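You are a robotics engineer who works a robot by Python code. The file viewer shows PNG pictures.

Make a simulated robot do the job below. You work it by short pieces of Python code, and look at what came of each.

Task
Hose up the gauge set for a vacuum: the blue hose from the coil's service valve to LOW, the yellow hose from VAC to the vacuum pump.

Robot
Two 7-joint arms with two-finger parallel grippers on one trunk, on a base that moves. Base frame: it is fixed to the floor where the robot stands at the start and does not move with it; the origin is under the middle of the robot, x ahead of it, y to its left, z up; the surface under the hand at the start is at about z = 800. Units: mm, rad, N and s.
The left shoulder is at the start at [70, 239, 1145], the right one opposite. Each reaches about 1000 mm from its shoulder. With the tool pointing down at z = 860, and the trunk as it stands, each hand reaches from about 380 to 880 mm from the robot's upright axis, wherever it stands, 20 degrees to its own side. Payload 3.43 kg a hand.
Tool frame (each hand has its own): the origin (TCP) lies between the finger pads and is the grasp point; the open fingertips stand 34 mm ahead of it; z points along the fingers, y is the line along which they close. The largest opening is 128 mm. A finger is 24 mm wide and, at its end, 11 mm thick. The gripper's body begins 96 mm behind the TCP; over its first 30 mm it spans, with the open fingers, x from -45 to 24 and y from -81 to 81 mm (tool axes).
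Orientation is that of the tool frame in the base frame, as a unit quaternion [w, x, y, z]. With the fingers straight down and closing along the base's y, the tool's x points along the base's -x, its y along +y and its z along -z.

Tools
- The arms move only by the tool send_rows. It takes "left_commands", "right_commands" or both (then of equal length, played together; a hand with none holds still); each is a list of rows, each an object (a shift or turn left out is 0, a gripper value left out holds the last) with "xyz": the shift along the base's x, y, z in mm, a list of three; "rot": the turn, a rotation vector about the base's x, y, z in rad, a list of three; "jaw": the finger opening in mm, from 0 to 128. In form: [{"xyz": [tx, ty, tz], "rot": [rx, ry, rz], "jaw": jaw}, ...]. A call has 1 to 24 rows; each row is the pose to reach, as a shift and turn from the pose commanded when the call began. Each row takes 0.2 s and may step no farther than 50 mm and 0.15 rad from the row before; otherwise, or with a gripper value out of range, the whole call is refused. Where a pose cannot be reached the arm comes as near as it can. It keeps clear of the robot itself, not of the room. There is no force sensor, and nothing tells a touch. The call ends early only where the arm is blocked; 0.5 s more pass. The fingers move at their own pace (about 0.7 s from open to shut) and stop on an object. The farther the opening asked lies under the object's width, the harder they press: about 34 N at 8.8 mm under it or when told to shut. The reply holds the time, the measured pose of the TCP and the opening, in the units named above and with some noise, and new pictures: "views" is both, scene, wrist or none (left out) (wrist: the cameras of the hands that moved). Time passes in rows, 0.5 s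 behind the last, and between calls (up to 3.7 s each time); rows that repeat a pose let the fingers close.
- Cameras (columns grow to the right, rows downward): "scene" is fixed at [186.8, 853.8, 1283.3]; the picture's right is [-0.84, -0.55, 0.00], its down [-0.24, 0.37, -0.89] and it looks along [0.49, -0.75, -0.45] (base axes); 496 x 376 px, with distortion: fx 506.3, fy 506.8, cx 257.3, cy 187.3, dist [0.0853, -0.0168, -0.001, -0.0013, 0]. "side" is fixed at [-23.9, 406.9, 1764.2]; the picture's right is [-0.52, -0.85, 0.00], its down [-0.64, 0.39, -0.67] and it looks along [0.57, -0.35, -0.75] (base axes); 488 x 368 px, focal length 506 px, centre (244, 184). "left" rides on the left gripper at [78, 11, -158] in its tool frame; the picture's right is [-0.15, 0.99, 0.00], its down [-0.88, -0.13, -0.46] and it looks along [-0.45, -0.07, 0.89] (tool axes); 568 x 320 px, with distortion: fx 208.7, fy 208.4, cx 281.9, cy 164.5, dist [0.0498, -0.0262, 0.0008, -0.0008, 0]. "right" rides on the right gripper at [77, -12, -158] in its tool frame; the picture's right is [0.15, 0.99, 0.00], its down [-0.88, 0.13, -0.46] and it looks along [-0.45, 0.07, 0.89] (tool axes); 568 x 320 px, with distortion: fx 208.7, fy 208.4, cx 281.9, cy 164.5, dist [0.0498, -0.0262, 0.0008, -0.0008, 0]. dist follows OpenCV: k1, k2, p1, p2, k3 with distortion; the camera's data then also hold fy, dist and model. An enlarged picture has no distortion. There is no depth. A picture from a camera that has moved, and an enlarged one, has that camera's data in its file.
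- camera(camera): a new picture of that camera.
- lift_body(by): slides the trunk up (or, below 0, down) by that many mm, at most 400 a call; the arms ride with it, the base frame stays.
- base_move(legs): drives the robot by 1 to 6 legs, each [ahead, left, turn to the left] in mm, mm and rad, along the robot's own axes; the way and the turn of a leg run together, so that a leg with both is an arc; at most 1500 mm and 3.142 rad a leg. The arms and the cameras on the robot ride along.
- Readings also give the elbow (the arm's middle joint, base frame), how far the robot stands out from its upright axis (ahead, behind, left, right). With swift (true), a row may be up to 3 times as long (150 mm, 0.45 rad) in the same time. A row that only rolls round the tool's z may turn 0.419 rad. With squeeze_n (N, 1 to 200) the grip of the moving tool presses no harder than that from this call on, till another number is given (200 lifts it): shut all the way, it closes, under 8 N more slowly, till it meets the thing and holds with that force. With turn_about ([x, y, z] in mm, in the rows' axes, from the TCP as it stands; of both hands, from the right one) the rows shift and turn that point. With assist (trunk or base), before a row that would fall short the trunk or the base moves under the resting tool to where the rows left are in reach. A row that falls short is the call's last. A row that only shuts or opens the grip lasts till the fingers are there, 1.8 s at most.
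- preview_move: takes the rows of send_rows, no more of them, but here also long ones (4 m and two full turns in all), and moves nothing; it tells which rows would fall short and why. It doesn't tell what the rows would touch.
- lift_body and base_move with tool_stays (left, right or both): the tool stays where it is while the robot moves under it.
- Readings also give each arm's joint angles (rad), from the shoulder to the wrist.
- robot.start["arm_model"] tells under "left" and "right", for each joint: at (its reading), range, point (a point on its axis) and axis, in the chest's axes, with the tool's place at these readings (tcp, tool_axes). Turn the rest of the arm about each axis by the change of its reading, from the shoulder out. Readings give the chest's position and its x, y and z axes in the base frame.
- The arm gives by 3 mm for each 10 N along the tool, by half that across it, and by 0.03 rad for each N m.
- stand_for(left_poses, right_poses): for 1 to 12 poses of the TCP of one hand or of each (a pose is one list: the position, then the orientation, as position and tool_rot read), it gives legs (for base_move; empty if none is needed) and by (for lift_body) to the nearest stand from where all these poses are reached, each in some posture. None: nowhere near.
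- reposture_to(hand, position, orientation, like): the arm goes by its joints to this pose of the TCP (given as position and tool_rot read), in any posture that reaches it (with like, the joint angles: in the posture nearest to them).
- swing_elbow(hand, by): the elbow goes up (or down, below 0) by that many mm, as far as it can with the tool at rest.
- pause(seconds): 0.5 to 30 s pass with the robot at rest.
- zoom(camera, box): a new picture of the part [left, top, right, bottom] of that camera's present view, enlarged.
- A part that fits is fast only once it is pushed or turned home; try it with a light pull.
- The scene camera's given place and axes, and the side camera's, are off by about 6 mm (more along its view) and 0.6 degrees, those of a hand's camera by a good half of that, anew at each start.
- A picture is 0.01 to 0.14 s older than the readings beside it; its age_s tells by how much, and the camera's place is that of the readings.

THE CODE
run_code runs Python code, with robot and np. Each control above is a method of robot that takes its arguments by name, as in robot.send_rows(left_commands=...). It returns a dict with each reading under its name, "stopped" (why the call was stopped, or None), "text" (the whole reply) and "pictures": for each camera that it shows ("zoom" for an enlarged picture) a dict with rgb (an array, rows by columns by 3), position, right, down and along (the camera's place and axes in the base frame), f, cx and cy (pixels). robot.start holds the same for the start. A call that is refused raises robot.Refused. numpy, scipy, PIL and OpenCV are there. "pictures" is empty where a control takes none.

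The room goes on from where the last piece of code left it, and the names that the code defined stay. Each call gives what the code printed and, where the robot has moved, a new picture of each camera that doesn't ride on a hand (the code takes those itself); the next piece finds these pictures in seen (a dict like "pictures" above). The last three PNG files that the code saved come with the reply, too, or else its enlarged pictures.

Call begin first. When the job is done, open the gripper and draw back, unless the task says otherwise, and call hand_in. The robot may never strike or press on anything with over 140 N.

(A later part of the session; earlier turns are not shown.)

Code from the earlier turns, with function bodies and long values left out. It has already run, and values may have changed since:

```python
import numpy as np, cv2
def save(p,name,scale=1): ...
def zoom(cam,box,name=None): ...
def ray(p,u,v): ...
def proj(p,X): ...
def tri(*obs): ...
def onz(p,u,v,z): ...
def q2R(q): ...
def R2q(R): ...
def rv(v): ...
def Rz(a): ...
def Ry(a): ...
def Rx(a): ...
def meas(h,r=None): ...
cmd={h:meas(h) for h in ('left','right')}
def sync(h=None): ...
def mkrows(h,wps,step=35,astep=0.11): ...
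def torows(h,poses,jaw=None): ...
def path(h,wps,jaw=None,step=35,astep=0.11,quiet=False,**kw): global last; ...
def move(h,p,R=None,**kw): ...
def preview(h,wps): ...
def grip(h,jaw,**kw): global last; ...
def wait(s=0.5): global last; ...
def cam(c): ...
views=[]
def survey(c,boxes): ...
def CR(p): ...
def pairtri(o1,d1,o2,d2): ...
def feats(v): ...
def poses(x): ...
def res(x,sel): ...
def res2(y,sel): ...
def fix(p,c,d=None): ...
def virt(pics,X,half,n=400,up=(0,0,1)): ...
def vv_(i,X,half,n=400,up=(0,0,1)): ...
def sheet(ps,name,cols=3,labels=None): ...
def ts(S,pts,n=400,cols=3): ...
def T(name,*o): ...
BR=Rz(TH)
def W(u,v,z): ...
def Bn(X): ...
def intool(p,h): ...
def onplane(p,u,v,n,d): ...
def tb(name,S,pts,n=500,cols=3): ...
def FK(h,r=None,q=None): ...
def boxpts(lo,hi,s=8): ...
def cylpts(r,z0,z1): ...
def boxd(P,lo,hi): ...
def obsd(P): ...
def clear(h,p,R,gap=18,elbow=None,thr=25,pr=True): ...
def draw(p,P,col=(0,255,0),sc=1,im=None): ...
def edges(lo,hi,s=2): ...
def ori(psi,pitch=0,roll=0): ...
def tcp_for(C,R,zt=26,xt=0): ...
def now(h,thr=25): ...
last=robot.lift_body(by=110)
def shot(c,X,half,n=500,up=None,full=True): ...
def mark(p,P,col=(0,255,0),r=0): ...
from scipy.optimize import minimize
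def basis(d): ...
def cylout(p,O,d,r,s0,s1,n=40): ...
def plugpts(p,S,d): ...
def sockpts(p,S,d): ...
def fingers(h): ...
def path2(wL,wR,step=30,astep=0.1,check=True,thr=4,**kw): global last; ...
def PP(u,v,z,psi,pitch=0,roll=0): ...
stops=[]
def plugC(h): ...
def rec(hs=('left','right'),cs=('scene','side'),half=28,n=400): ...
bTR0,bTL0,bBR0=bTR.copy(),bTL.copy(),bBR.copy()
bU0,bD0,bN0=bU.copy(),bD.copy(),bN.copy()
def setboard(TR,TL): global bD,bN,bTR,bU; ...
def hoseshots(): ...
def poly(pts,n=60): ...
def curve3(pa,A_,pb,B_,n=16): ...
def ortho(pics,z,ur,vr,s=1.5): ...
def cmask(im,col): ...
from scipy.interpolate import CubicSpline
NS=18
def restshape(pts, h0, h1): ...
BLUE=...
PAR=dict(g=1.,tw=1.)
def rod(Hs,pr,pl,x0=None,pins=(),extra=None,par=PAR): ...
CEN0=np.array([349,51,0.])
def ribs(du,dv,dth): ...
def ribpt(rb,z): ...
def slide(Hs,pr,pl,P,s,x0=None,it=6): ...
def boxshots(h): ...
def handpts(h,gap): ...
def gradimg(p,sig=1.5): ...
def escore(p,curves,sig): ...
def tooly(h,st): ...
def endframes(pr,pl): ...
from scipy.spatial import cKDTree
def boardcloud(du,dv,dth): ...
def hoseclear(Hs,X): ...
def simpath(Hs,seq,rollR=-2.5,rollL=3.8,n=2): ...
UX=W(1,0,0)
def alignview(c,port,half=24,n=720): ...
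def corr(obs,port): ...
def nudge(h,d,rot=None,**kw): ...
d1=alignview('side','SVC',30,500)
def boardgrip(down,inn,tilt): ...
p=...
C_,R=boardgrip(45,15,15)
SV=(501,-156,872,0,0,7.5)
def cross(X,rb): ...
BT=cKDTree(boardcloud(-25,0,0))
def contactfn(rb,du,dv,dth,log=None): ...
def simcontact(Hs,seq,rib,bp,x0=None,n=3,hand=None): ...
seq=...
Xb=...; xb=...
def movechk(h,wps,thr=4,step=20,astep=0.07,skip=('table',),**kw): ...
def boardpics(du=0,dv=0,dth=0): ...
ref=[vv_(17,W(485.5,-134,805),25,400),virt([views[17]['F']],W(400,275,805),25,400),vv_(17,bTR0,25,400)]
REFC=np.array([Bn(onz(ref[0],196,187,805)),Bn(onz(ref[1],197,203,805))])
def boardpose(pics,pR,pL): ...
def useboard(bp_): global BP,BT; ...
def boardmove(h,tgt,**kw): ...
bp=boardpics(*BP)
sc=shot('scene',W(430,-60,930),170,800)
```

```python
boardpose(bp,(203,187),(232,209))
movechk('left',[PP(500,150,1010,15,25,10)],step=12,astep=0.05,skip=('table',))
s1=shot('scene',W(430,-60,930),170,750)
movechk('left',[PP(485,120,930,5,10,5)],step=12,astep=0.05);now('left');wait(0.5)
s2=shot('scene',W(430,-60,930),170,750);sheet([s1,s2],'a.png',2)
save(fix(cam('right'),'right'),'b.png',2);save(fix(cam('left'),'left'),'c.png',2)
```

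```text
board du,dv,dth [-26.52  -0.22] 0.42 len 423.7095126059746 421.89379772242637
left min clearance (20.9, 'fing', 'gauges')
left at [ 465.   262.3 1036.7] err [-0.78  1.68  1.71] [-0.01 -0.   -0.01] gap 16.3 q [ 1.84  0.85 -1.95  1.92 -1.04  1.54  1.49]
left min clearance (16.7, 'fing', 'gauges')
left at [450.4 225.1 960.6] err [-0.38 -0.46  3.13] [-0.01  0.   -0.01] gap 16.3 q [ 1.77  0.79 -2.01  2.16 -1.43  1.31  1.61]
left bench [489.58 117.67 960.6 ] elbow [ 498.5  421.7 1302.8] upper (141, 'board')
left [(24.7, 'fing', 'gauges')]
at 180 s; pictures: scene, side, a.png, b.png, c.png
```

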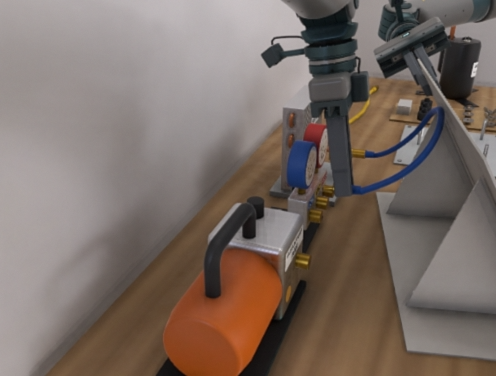

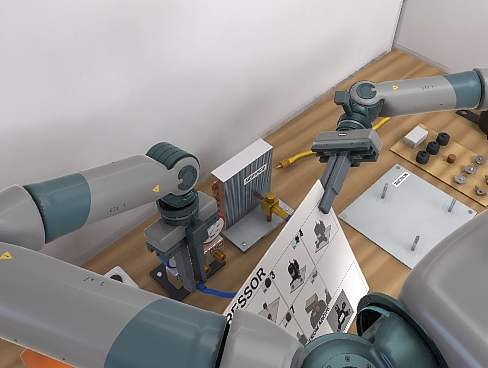

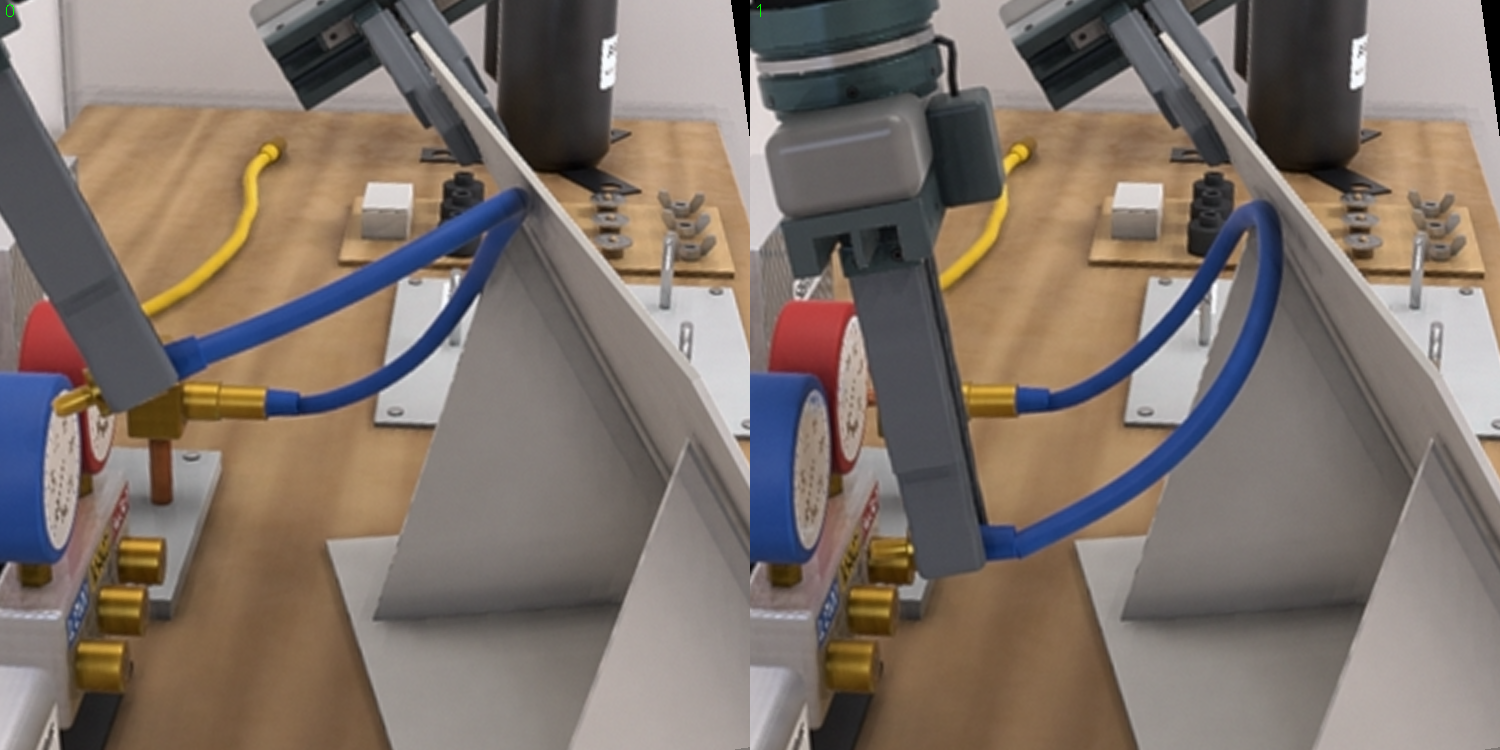

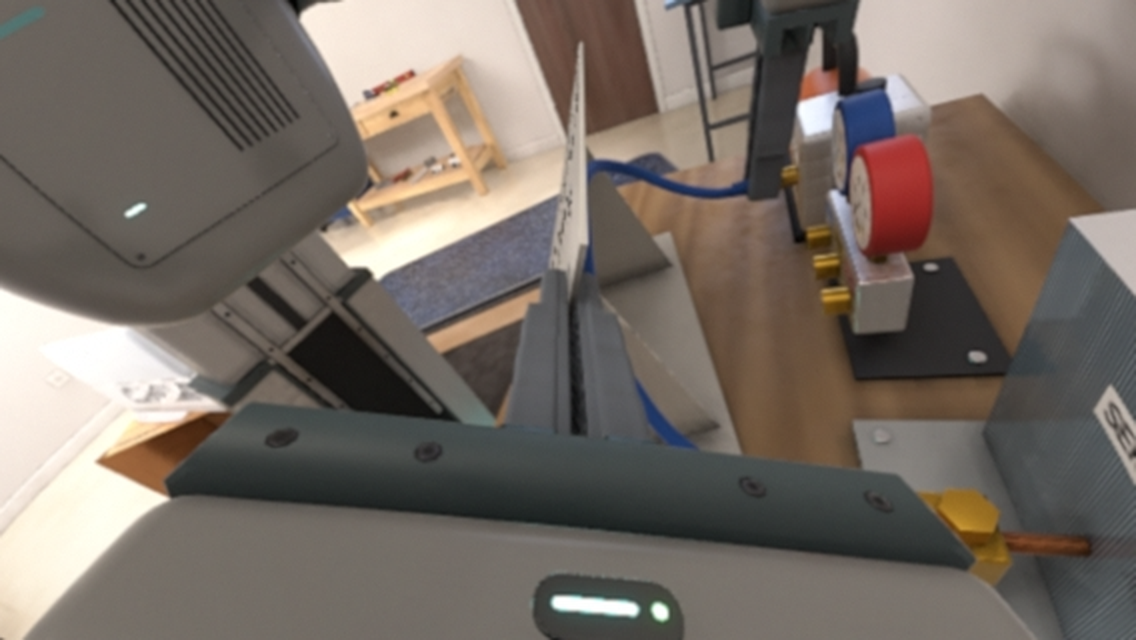

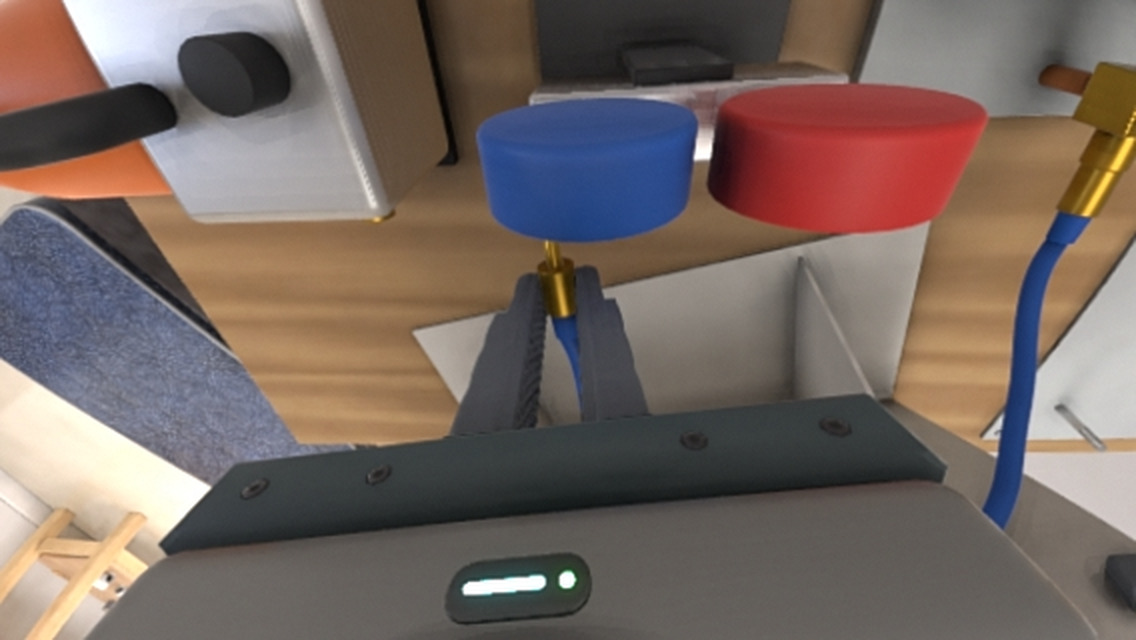

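```python
movechk('left',[PP(480,110,890,1,2,0),PP(480,108.3,868.5,0,0,0)],step=8,astep=0.04);wait(1)
a=alignview('right','LOW');c=alignview('scene','LOW')
sheet([a,c],'a.png',2)
def ownview(h,n=600):
    v=shot(h,plugC(h),28,400);q=intool(v['raw'],h);return virt([q],np.array([13,0,28.5]),22,n,(1,0,0))
q=intool(stops[7]['pics']['left','left']['raw'],'left')
sheet([virt([q],np.array([13,0,28.5]),22,500,(1,0,0)),ownview('left',500),shot('scene',W(430,-60,930),170,500)],'b.png',3)
```

```text
left min clearance (23.4, 'fing', 'pLOW')
left at [441.7 212.2 898.6] err [-1.49 -1.61  2.1 ] [-0.01  0.01 -0.  ] gap 16.3 q [ 1.67  0.79 -2.08  2.28 -1.81  1.19  1.74]
at 184 s; pictures: scene, side, a.png, b.png
```

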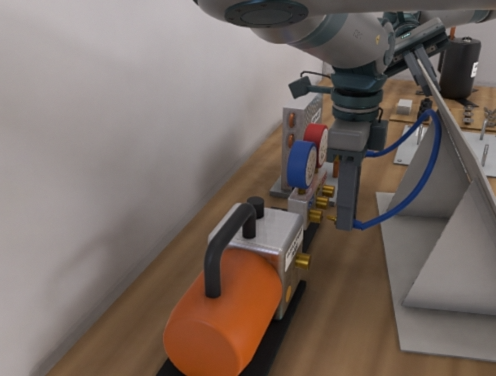

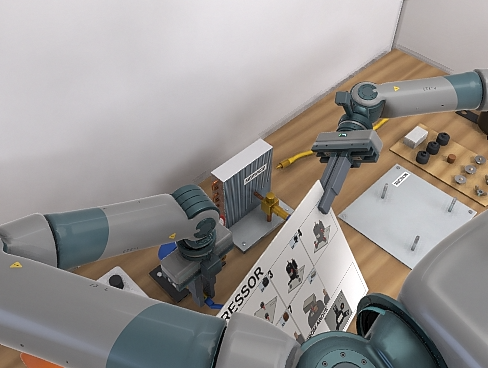

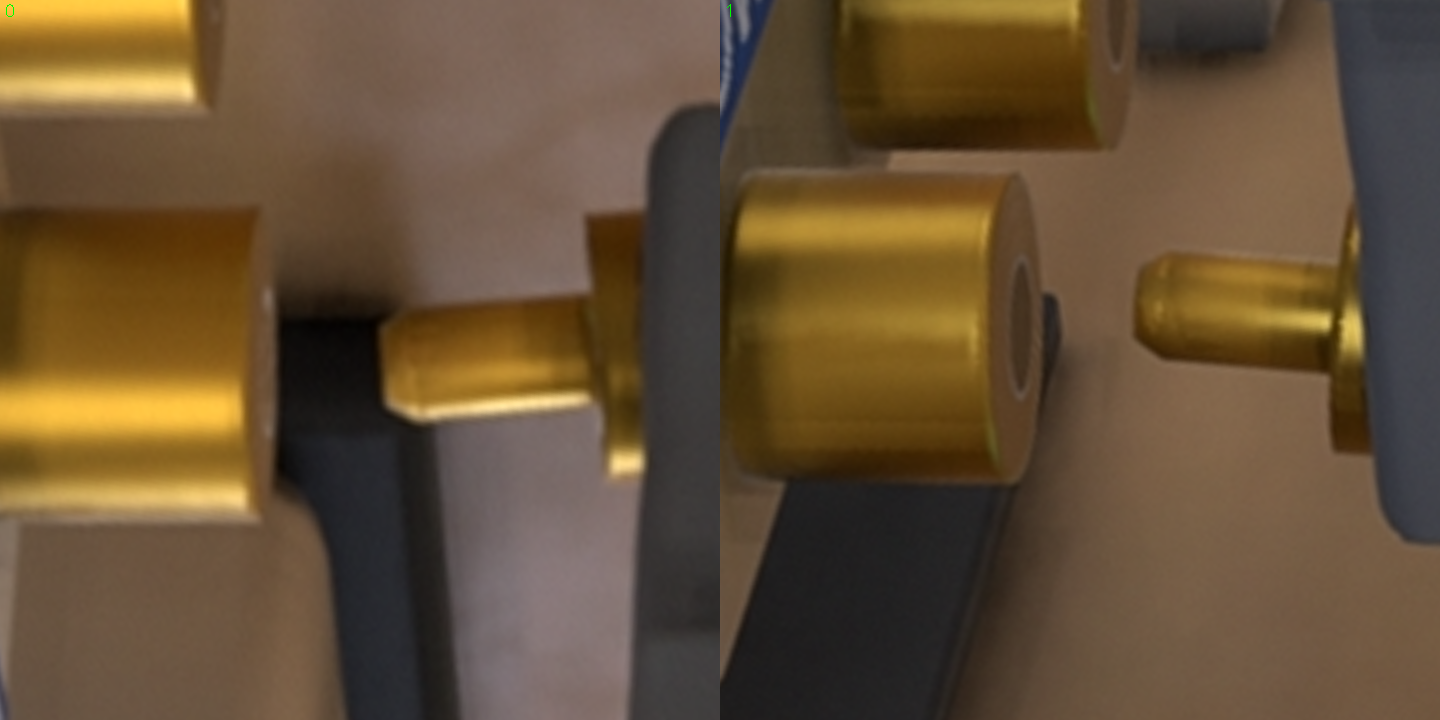

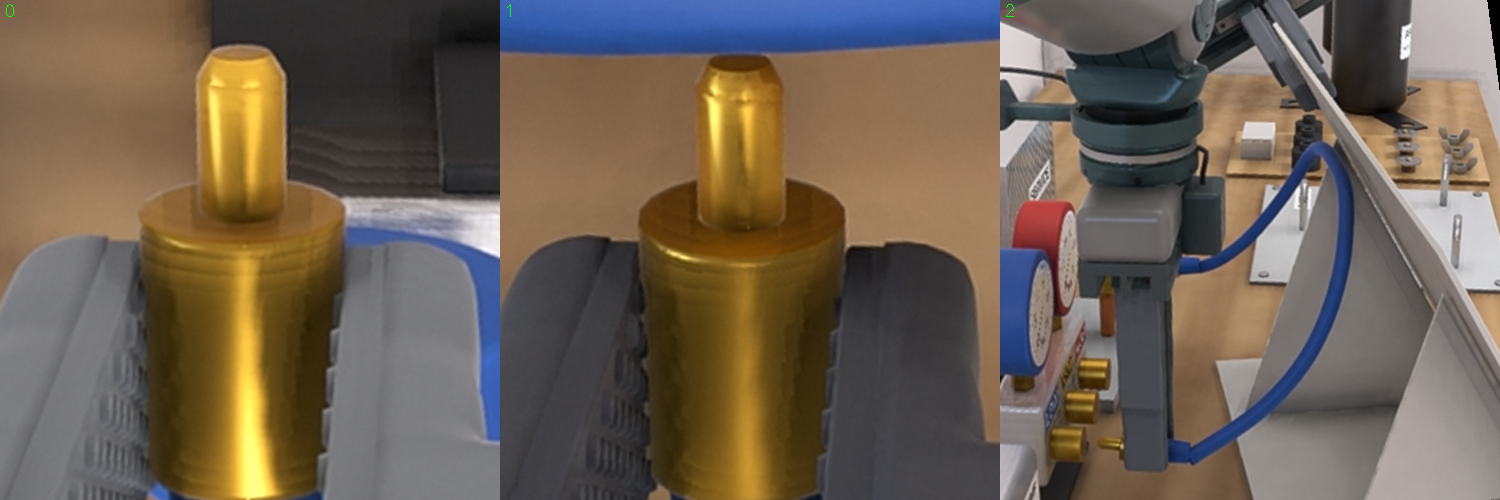

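```python
def turn_at(h,Pw,rot,d=0,**kw):
    p,R=cmd[h];return move(h,Pw+rot@(p-Pw)+d,rot@R,**kw)
def tipw(h,x=30.): p,R=cmd[h];return p+R@np.array([x,0,27.5])
d=corr([(a,-3.5),(c,24.5)],'LOW')
turn_at('left',tipw('left'),BR@Ry(4.2)@BR.T,d+UX*4,astep=0.02);wait(0.7)
clear('left',cmd['left'][0]+UX*19,cmd['left'][1],18)
a=alignview('right','LOW');c=alignview('scene','LOW')
sheet([a,c],'a.png',2)
```

```text
shift v,z [ 1.22 -1.17]
left at [447.7 216.  898.7] err [-1.15 -0.38  1.25] [-0.01  0.   -0.  ] gap 16.3 q [ 1.67  0.79 -2.07  2.21 -1.7   1.18  1.64]
left [(-0.6, 'body', 'gauges'), (-0.1, 'fing', 'pLOW'), (10.9, 'fing', 'gauges'), (15.3, 'fing', 'block'), (15.5, 'fing', 'pVAC')]
at 187 s; pictures: scene, side, a.png
```

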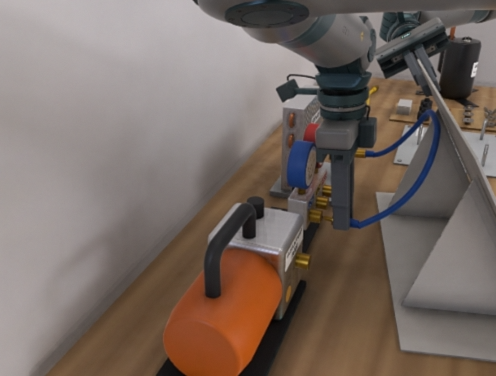

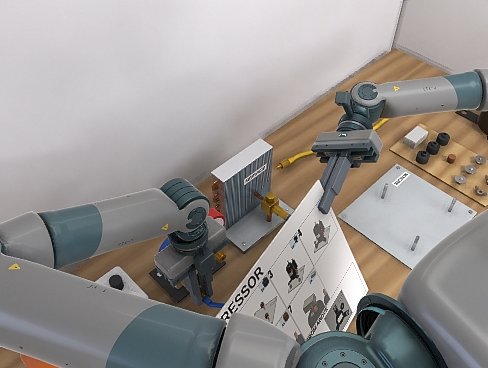

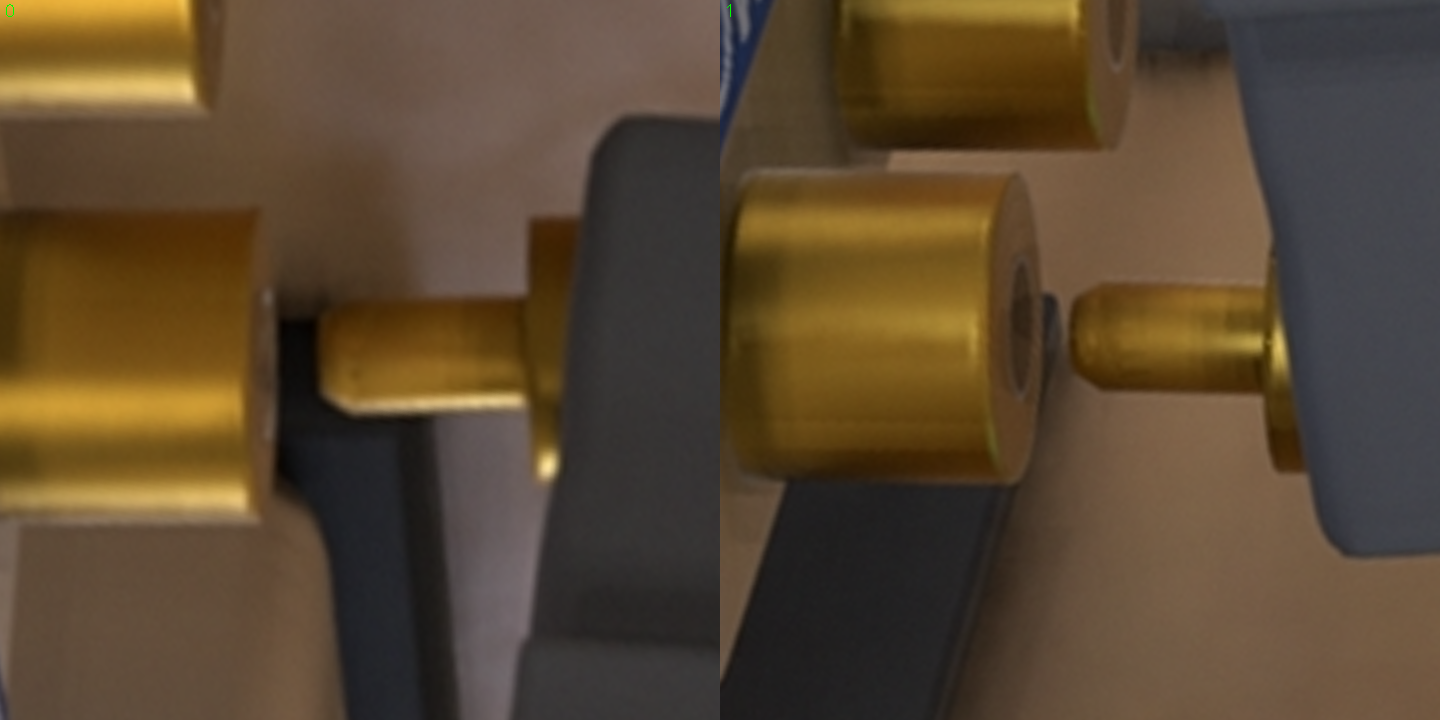

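```python
nudge('left',corr([(a,6),(c,-7.5)],'LOW'))
pre=cmd['left'][0].copy()
move('left',pre+UX*11,step=1.5);wait(0.5)
a=alignview('right','LOW',24,500);c=alignview('scene','LOW',24,500);g=shot('right',W(530,110,990),45,500,up=(0,0,1))
sheet([a,c,g],'a.png',3)
```

```text
shift v,z [-0.07  0.54]
left at [448.4 214.7 898.1] err [-0.46 -1.61  0.1 ] [-0.01  0.   -0.  ] gap 16.3 q [ 1.67  0.8  -2.07  2.21 -1.7   1.18  1.63]
left at [457.8 217.6 899.1] err [-1.78 -1.19  1.1 ] [-0.01  0.01 -0.  ] gap 16.3 q [ 1.67  0.79 -2.06  2.18 -1.68  1.18  1.6 ]
at 189 s; pictures: scene, side, a.png
```

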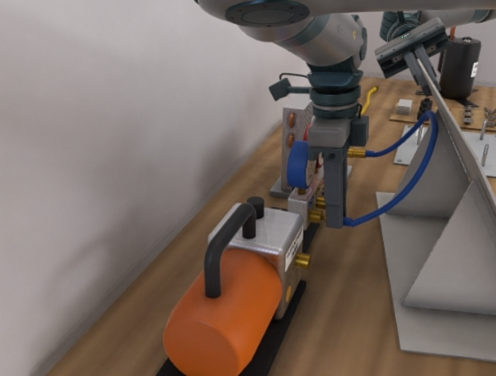

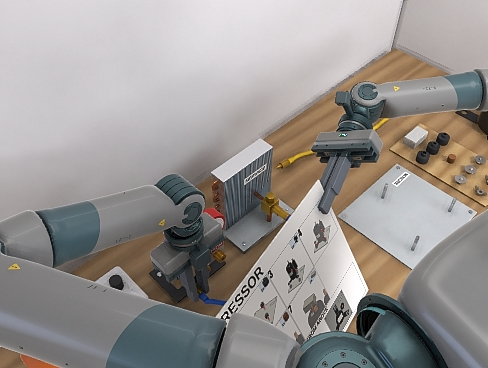

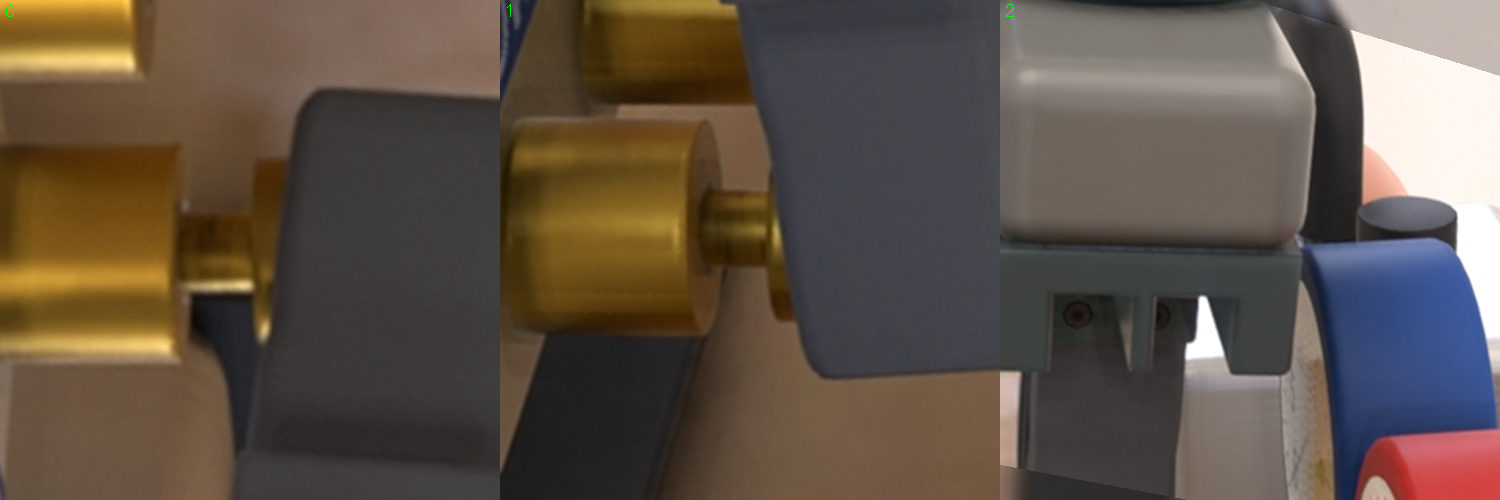

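```python
move('left',pre+UX*20.8,step=1.2);wait(0.5)
a=alignview('right','LOW',24,500);c=alignview('scene','LOW',24,500);g=shot('right',W(530,110,990),45,500,up=(0,0,1))
move('left',pre+UX*15.8,step=1);wait(0.5)
a1=alignview('right','LOW',24,500);c1=alignview('scene','LOW',24,500)
move('left',pre+UX*18.5,step=1)
sheet([a,c,g,a1,c1],'a.png',3)
```

```text
left at [465.6 218.3 899.5] err [-3.53 -2.7   1.5 ] [-0.01  0.01 -0.01] gap 16.3 q [ 1.66  0.79 -2.05  2.15 -1.66  1.18  1.57]
left at [465.4 218.3 899.5] err [ 1.14 -1.58  1.5 ] [-0.01  0.   -0.  ] gap 16.3 q [ 1.66  0.79 -2.05  2.16 -1.67  1.18  1.58]
left at [465.3 218.3 899.5] err [-1.59 -2.18  1.5 ] [-0.01  0.   -0.  ] gap 16.3 q [ 1.66  0.8  -2.05  2.16 -1.68  1.18  1.58]
at 195 s; pictures: scene, side, a.png
```

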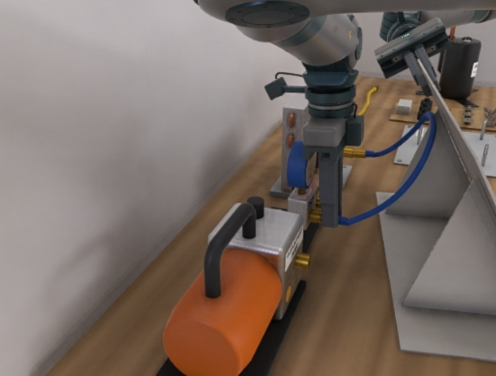

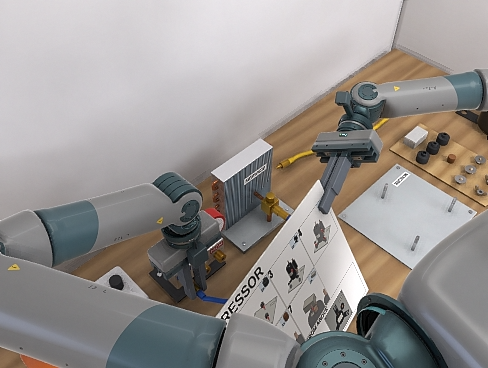

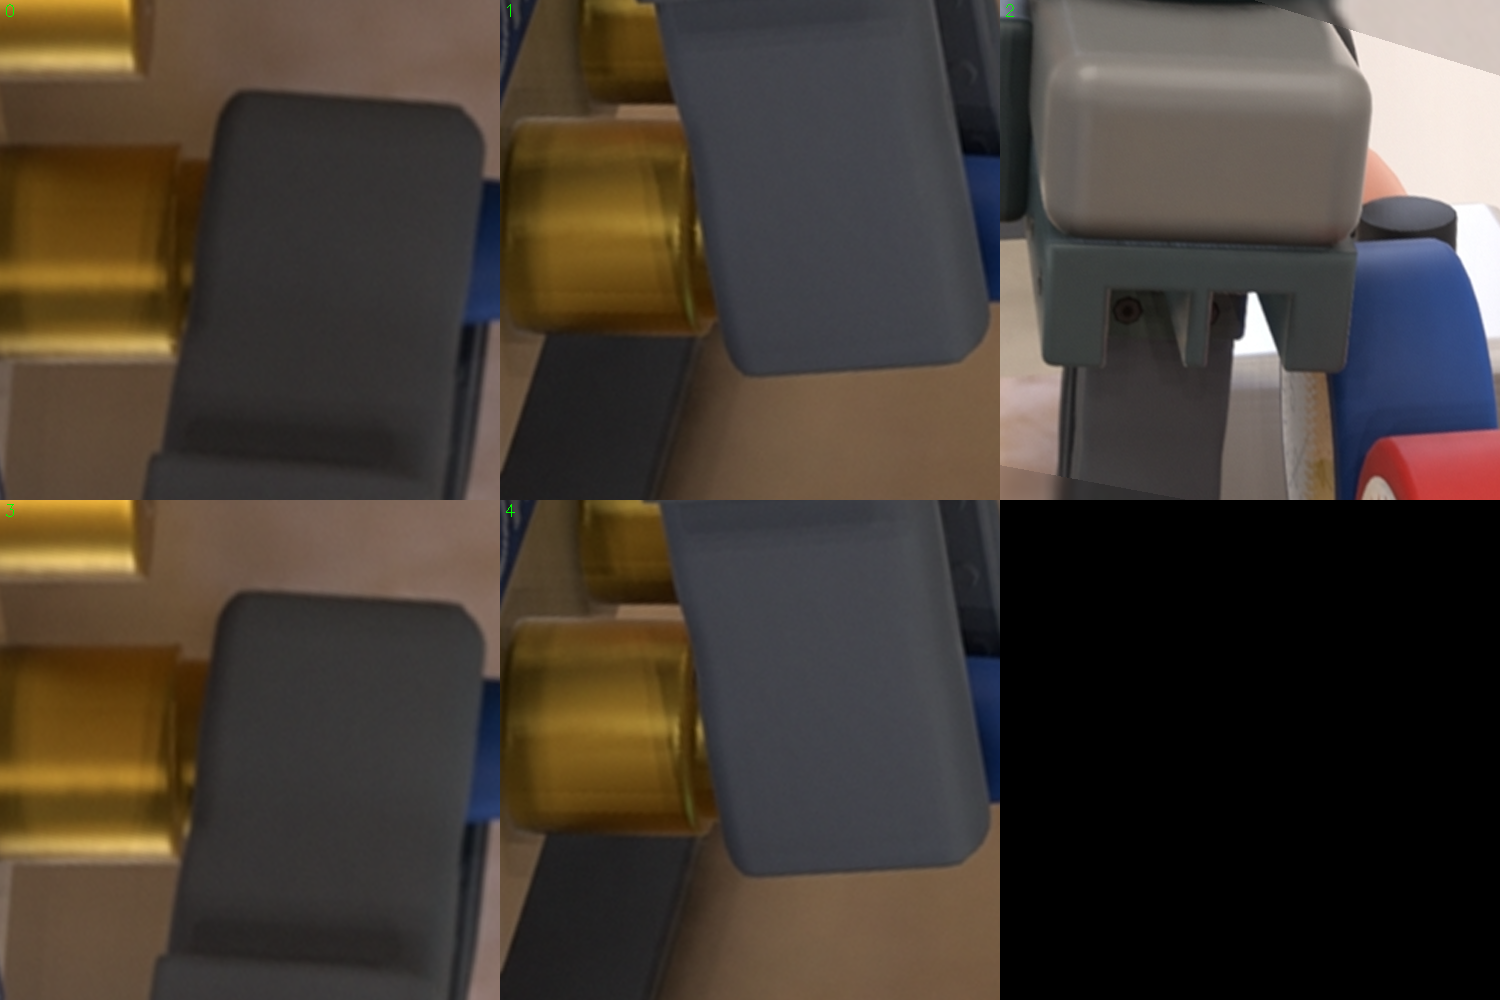

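```python
grip('left',32);wait(0.3)
p,R=cmd['left'];path('left',[(p+W(-3,0,30),R),(p+W(-3,0,70),ori(0)),(W(500,130,1100),ori(0))],step=15);now('left');wait(0.5)
a=alignview('right','LOW',32,500);c=alignview('scene','LOW',32,500);d1=alignview('scene','SVC',32,500)
sheet([a,c,d1],'a.png',3)
sc=shot('scene',W(430,-20,930),170,800);save(sc,'b.png')
```

```text
left gap 31.9 None
Traceback (most recent call last):
  File "code64", line 2, in <module>
    grip('left',32);wait(0.3)
                    ~~~~^^^^^
  File "code5", line 58, in wait
    last=robot.pause(seconds=s)
Refused: 0.3 is not a number from 0.5 to 30
at 195 s; pictures: scene, side
```

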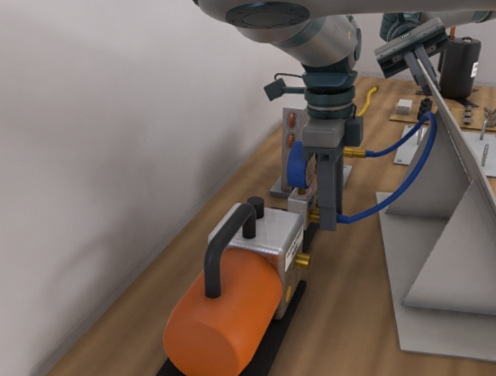

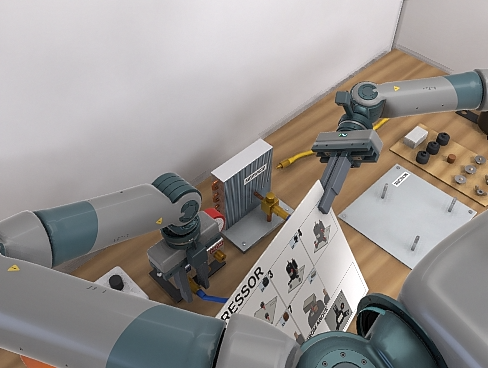

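```python
p,R=cmd['left'];path('left',[(p+W(-3,0,30),R),(p+W(-3,0,70),ori(0)),(W(500,130,1100),ori(0))],step=15);now('left');wait(0.5)
a=alignview('right','LOW',32,500);c=alignview('scene','LOW',32,500);d1=alignview('scene','SVC',32,500)
sheet([a,c,d1],'a.png',3)
sc=shot('scene',W(430,-20,930),170,800);save(sc,'b.png')
```

```text
left at [ 456.9  238.6 1100.2] err [-0.87 -0.86  0.2 ] [-0.01  0.01 -0.01] gap 31.9 q [ 2.04  0.9  -1.89  2.26 -1.31  1.43  1.52]
left bench [ 498.95  129.36 1100.2 ] elbow [ 451.7   466.92 1375.6 ] upper (176, 'board')
left [(78.0, 'fing', 'gauges')]
at 199 s; pictures: scene, side, a.png, b.png
```

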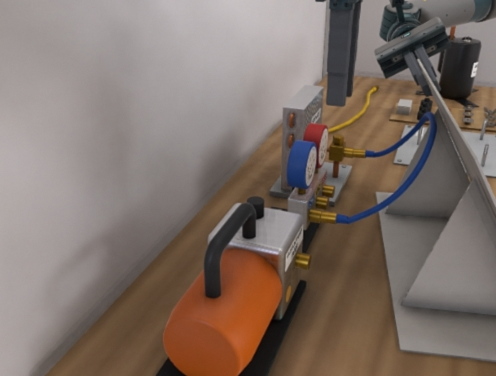

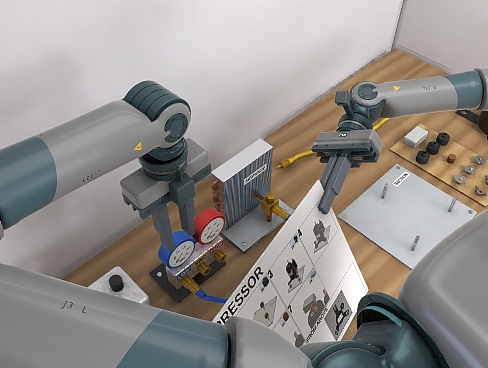

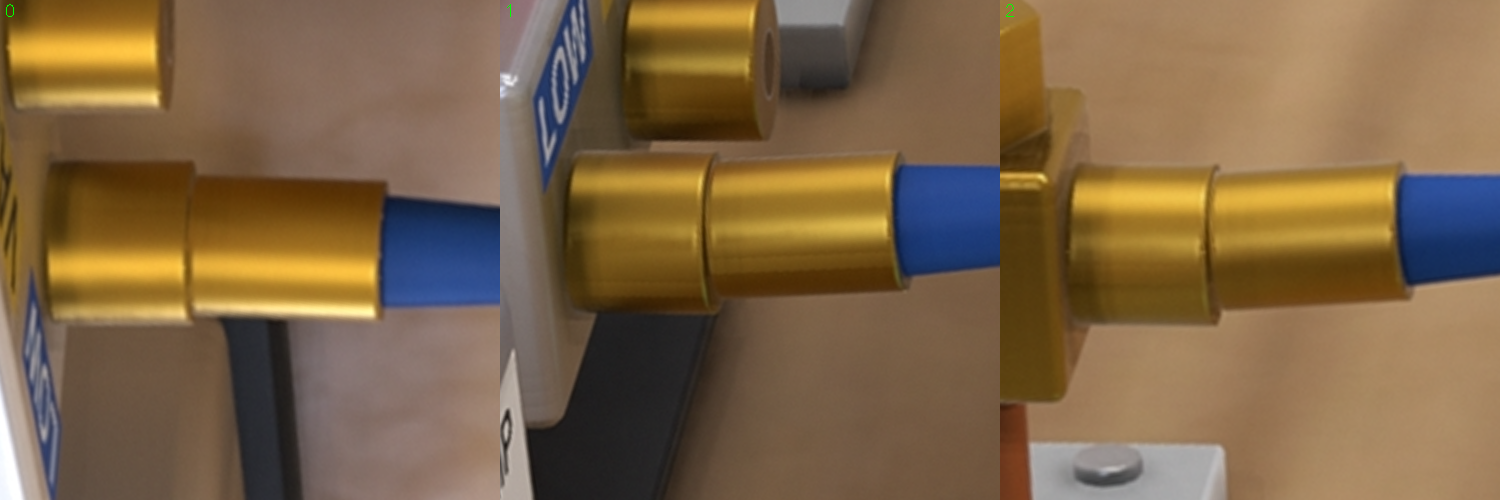

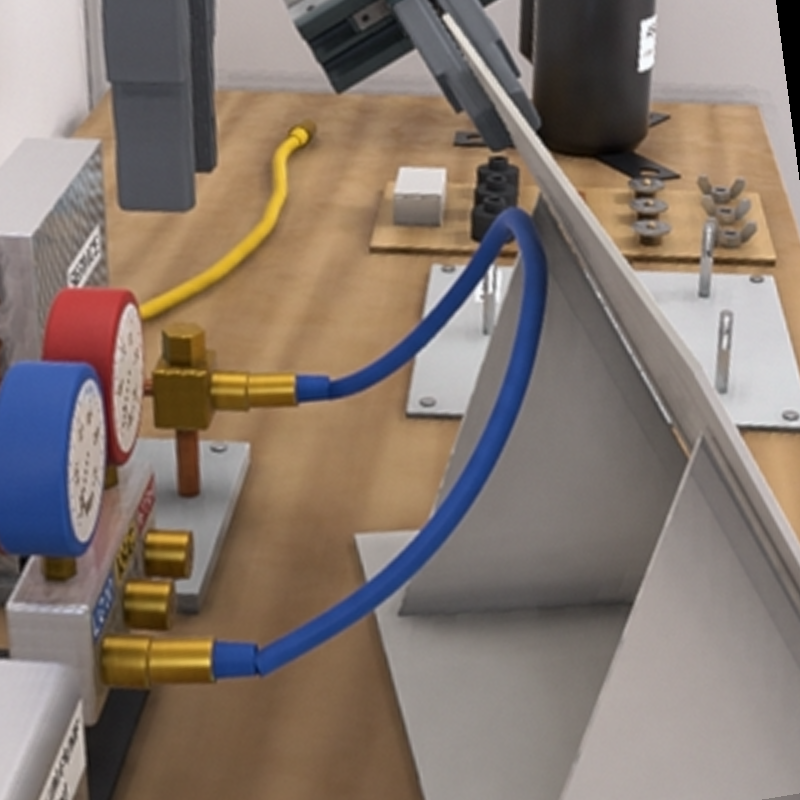

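```python
b0=boardpics(*BP)
grip('right',30,squeeze_n=200);wait(1)
b1=boardpics(*BP);wait(10);b2=boardpics(*BP)
sheet(b0+b1+b2,'a.png',3)
sc=shot('scene',W(430,-20,930),170,800);save(sc,'b.png')
```

```text
right gap 29.8 None
at 211 s; pictures: scene, side, a.png, b.png
```

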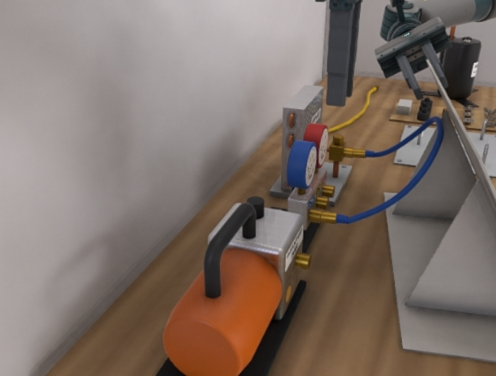

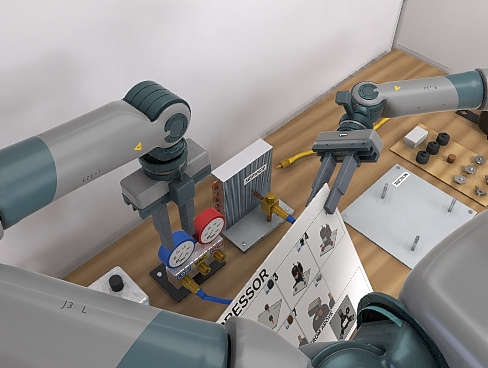

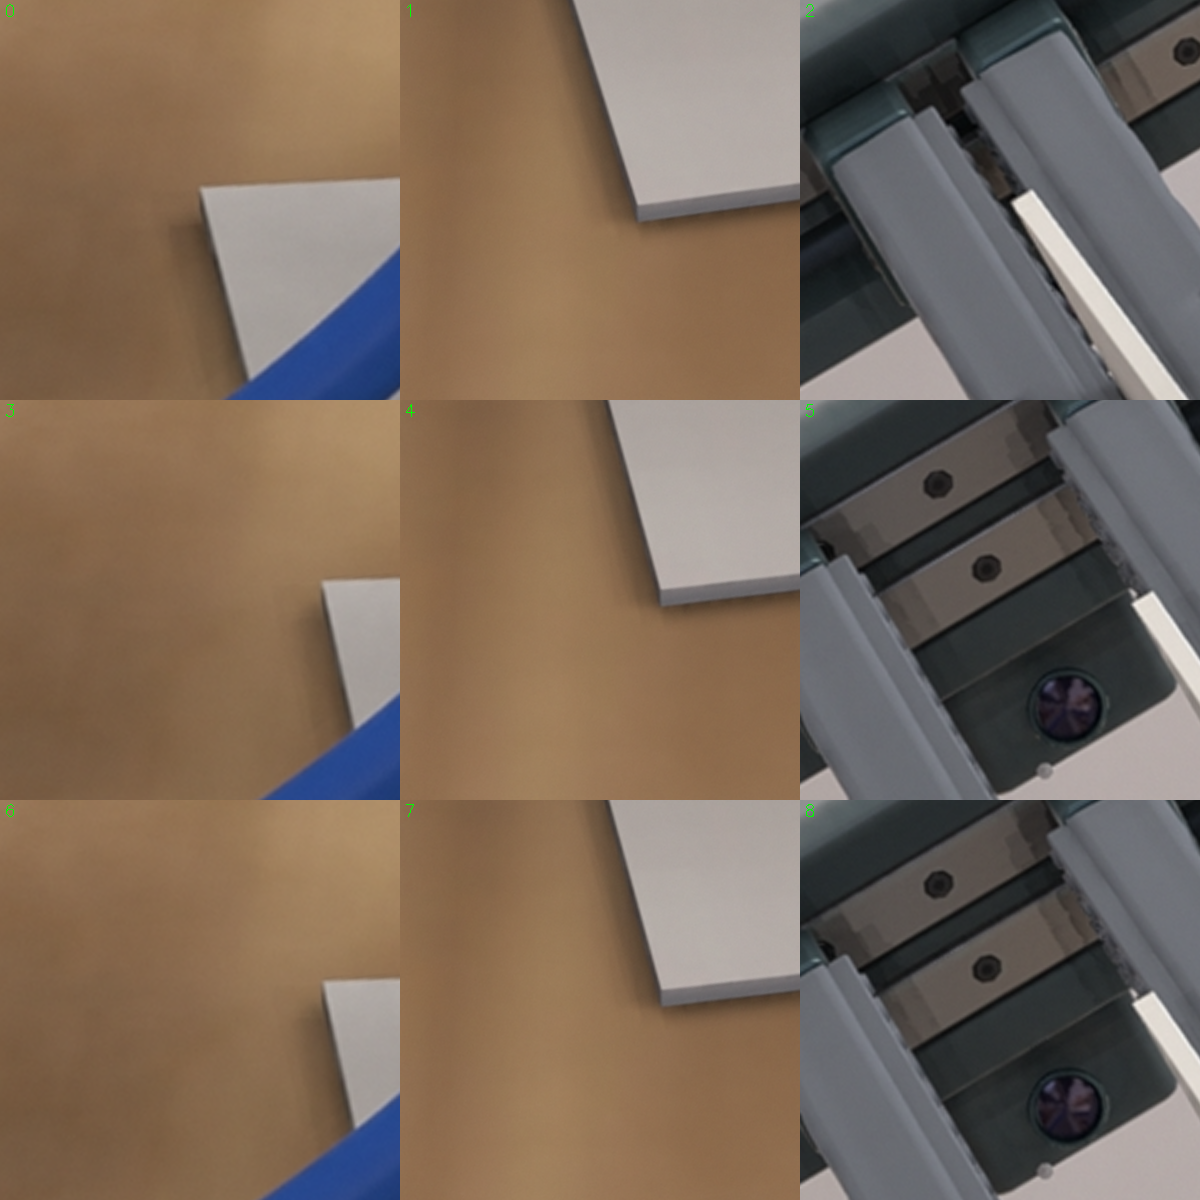

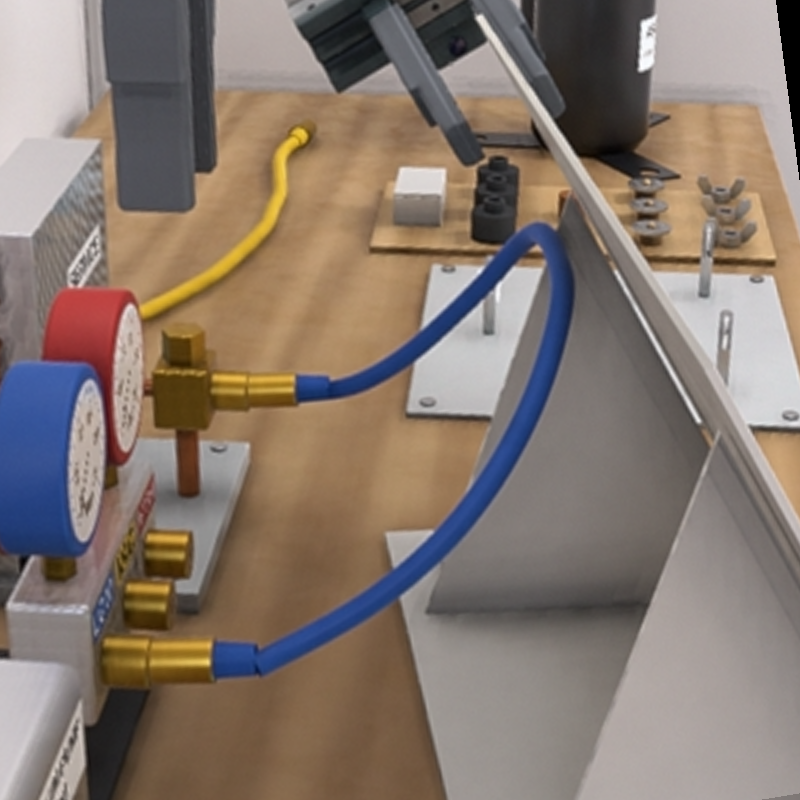

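```python
useboard(boardpose(b2,(323,182),(262,190)))
def trackboard(guess):
    """fit du,dv,dth to the base plate's edges in the scene camera"""
    f0=fix(cam('scene'),'scene');z1=fix(zoom('scene',[330,160,496,286]),'scene');z2=fix(zoom('scene',[330,250,496,376]),'scene')
    A0=REFC[0];B0=REFC[1];nb=Rz(11.8)[:,0];g=np.linspace(0.02,0.98,60)[:,None]
    segs=[A0+g*(B0-A0),A0-nb*g[::3]*45,B0-nb*g[::2]*70]
    def sc(x,sig):
        C=[((s-CEN0)@Rz(x[2]).T+CEN0+[x[0],x[1],0])@BR.T for s in segs];t=0
        for z in (z1,z2):
            for c in C:
                uv=proj(z,c);ok=(uv[:,0]>3)&(uv[:,0]<492)&(uv[:,1]>3)&(uv[:,1]<371)
                if ok.sum()>3: t+=escore(z,[c[ok]],sig)
        return -t
    best=min(((sc(np.array(guess)+[a,b,c],3),tuple(np.array(guess)+[a,b,c])) for a in range(-12,13,4) for b in (-8,0,8) for c in (-3,-1.5,0,1.5,3)))[1]
    for sig in (3,1.2): best=minimize(sc,best,args=(sig,),method='Nelder-Mead',options=dict(initial_simplex=np.array(best)+np.array([[0,0,0],[1.5,0,0],[0,2,0],[0,0,.5]]),xatol=.05,fatol=.05)).x
    print('tracked',best);return tuple(best)
print(trackboard(BP))
ims=[]
for k in range(3):
    nudge('right',W(-12,0,0),Rz(-1.5),step=2,quiet=True);wait(1)
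    useboard(trackboard((BP[0]-6,BP[1],BP[2]-1.5)));ims.append(shot('scene',W(400,-20,930),170,600))
sheet(ims,'a.png',3)
```

```text
board du,dv,dth [-36.26  -1.  ] -1.04 len 420.8482820176372 421.89379772242637
board turn -1.0 [('back', array([-35.9,  -2.7]), 36.0), ('centre', array([-36.3,  -1. ]), 36.3), ('front', array([-36.6,   0.7]), 36.6)]
tracked [-36.11  -1.22  -1.05]
(np.float64(-36.11306987418513), np.float64(-1.2166656026038947), np.float64(-1.0453062411841079))
tracked [-36.15  -1.22  -1.05]
board turn -1.1 [('back', array([-35.8,  -2.9]), 35.9), ('centre', array([-36.1,  -1.2]), 36.2), ('front', array([-36.5,   0.5]), 36.5)]
tracked [-36.16  -1.21  -1.05]
board turn -1.1 [('back', array([-35.8,  -2.9]), 35.9), ('centre', array([-36.2,  -1.2]), 36.2), ('front', array([-36.5,   0.5]), 36.5)]
tracked [-56.6   -5.49  -5.35]
board turn -5.3 [('back', array([-55.2, -14.2]), 57.0), ('centre', array([-56.6,  -5.5]), 56.9), ('front', array([-58.1,   3.3]), 58.1)]
at 220 s; pictures: scene, side, a.png
```

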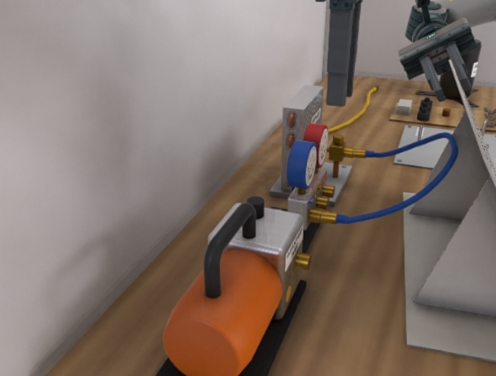

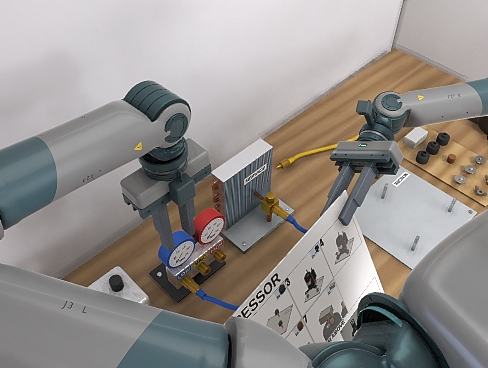

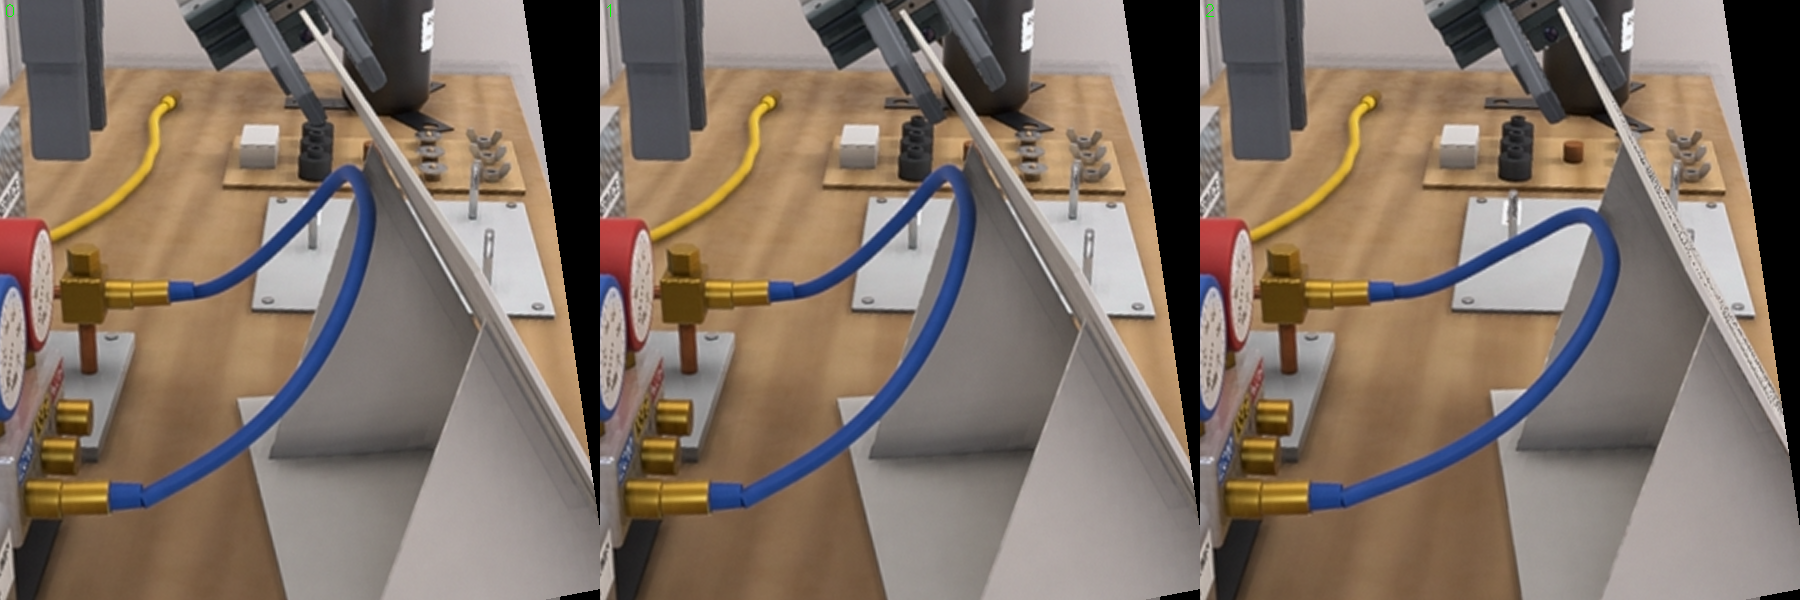

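```python
def hosepts(X,n=120): return CubicSpline(np.arange(NS+1),X)(np.linspace(0,NS,n))@BR.T
SVf=(501.5,-155.6,873.5,1,1.5,7.5);LWf=(501.5,108,872,1,2,3.8)
def eq(Hs,pr,pl,rib,bp,x0):
    lg=[];ex=contactfn(ribs(*bp)[rib],*bp,lg);X,x,_=rod(Hs,pr,pl,x0,extra=ex);ex(X);return X,x,lg[0],lg[1]/(PAR['g']*1e4/200**3*Hs['L'])
out=[]
for im,bp_ in ((ims[1],(-36.2,-1.2,-1.05)),(ims[2],(-56.6,-5.5,-5.35))):
    X,x_,P,Fc=eq(BLUE,SVf,LWf,'R',bp_,xb);print(P,Fc)
    rb=ribs(*bp_)['R'];E=(rb[0]+np.linspace(0,1,40)[:,None]*(rb[1]-rb[0]))@BR.T
    v=virt([im['raw']],W(410,-20,935),115,750);out.append(mark(mark(v,hosepts(X),r=1),E,(255,0,0),1))
sheet(out,'a.png',2)
bp_=(-30,0,0)
for r in (0,30,60,90,120,150,180):
    if r==0: xx=xb;xf=None
    pr=SVf[:5]+(7.5-r,);pl=LWf[:5]+(3.8+r,)
    X,xx,P,Fc=eq(BLUE,pr,pl,'R',bp_,xx);Xf,xf,_=rod(BLUE,pr,pl,xf);print('inward roll',r,P,Fc,'free apex',Xf[9])
```

```text
[372.1  -67.03 970.96] [-2.91 -0.55 -0.96]
[353.11 -74.28 939.42] [-2.75 -0.31 -0.9 ]
inward roll 0 [378.41 -65.14 977.12] [-2.97 -0.62 -0.99] free apex [312.65 -24.83 850.79]
inward roll 30 [378.39 -65.15 978.01] [-2.6  -0.54 -0.86] free apex [310.07 -25.38 866.83]
inward roll 60 [378.61 -65.1  977.9 ] [-2.34 -0.49 -0.78] free apex [309.3  -25.94 878.31]
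inward roll 90 [379.04 -65.01 976.84] [-2.22 -0.46 -0.74] free apex [308.99 -26.35 882.35]
inward roll 120 [379.74 -64.87 974.57] [-2.25 -0.47 -0.75] free apex [308.37 -26.52 877.51]
inward roll 150 [381.02 -64.6  970.08] [-2.47 -0.52 -0.82] free apex [308.46 -26.37 862.79]
inward roll 180 [381.48 -64.5  967.91] [-2.78 -0.58 -0.93] free apex [312.36 -25.82 839.46]
at 220 s; pictures: a.png
```

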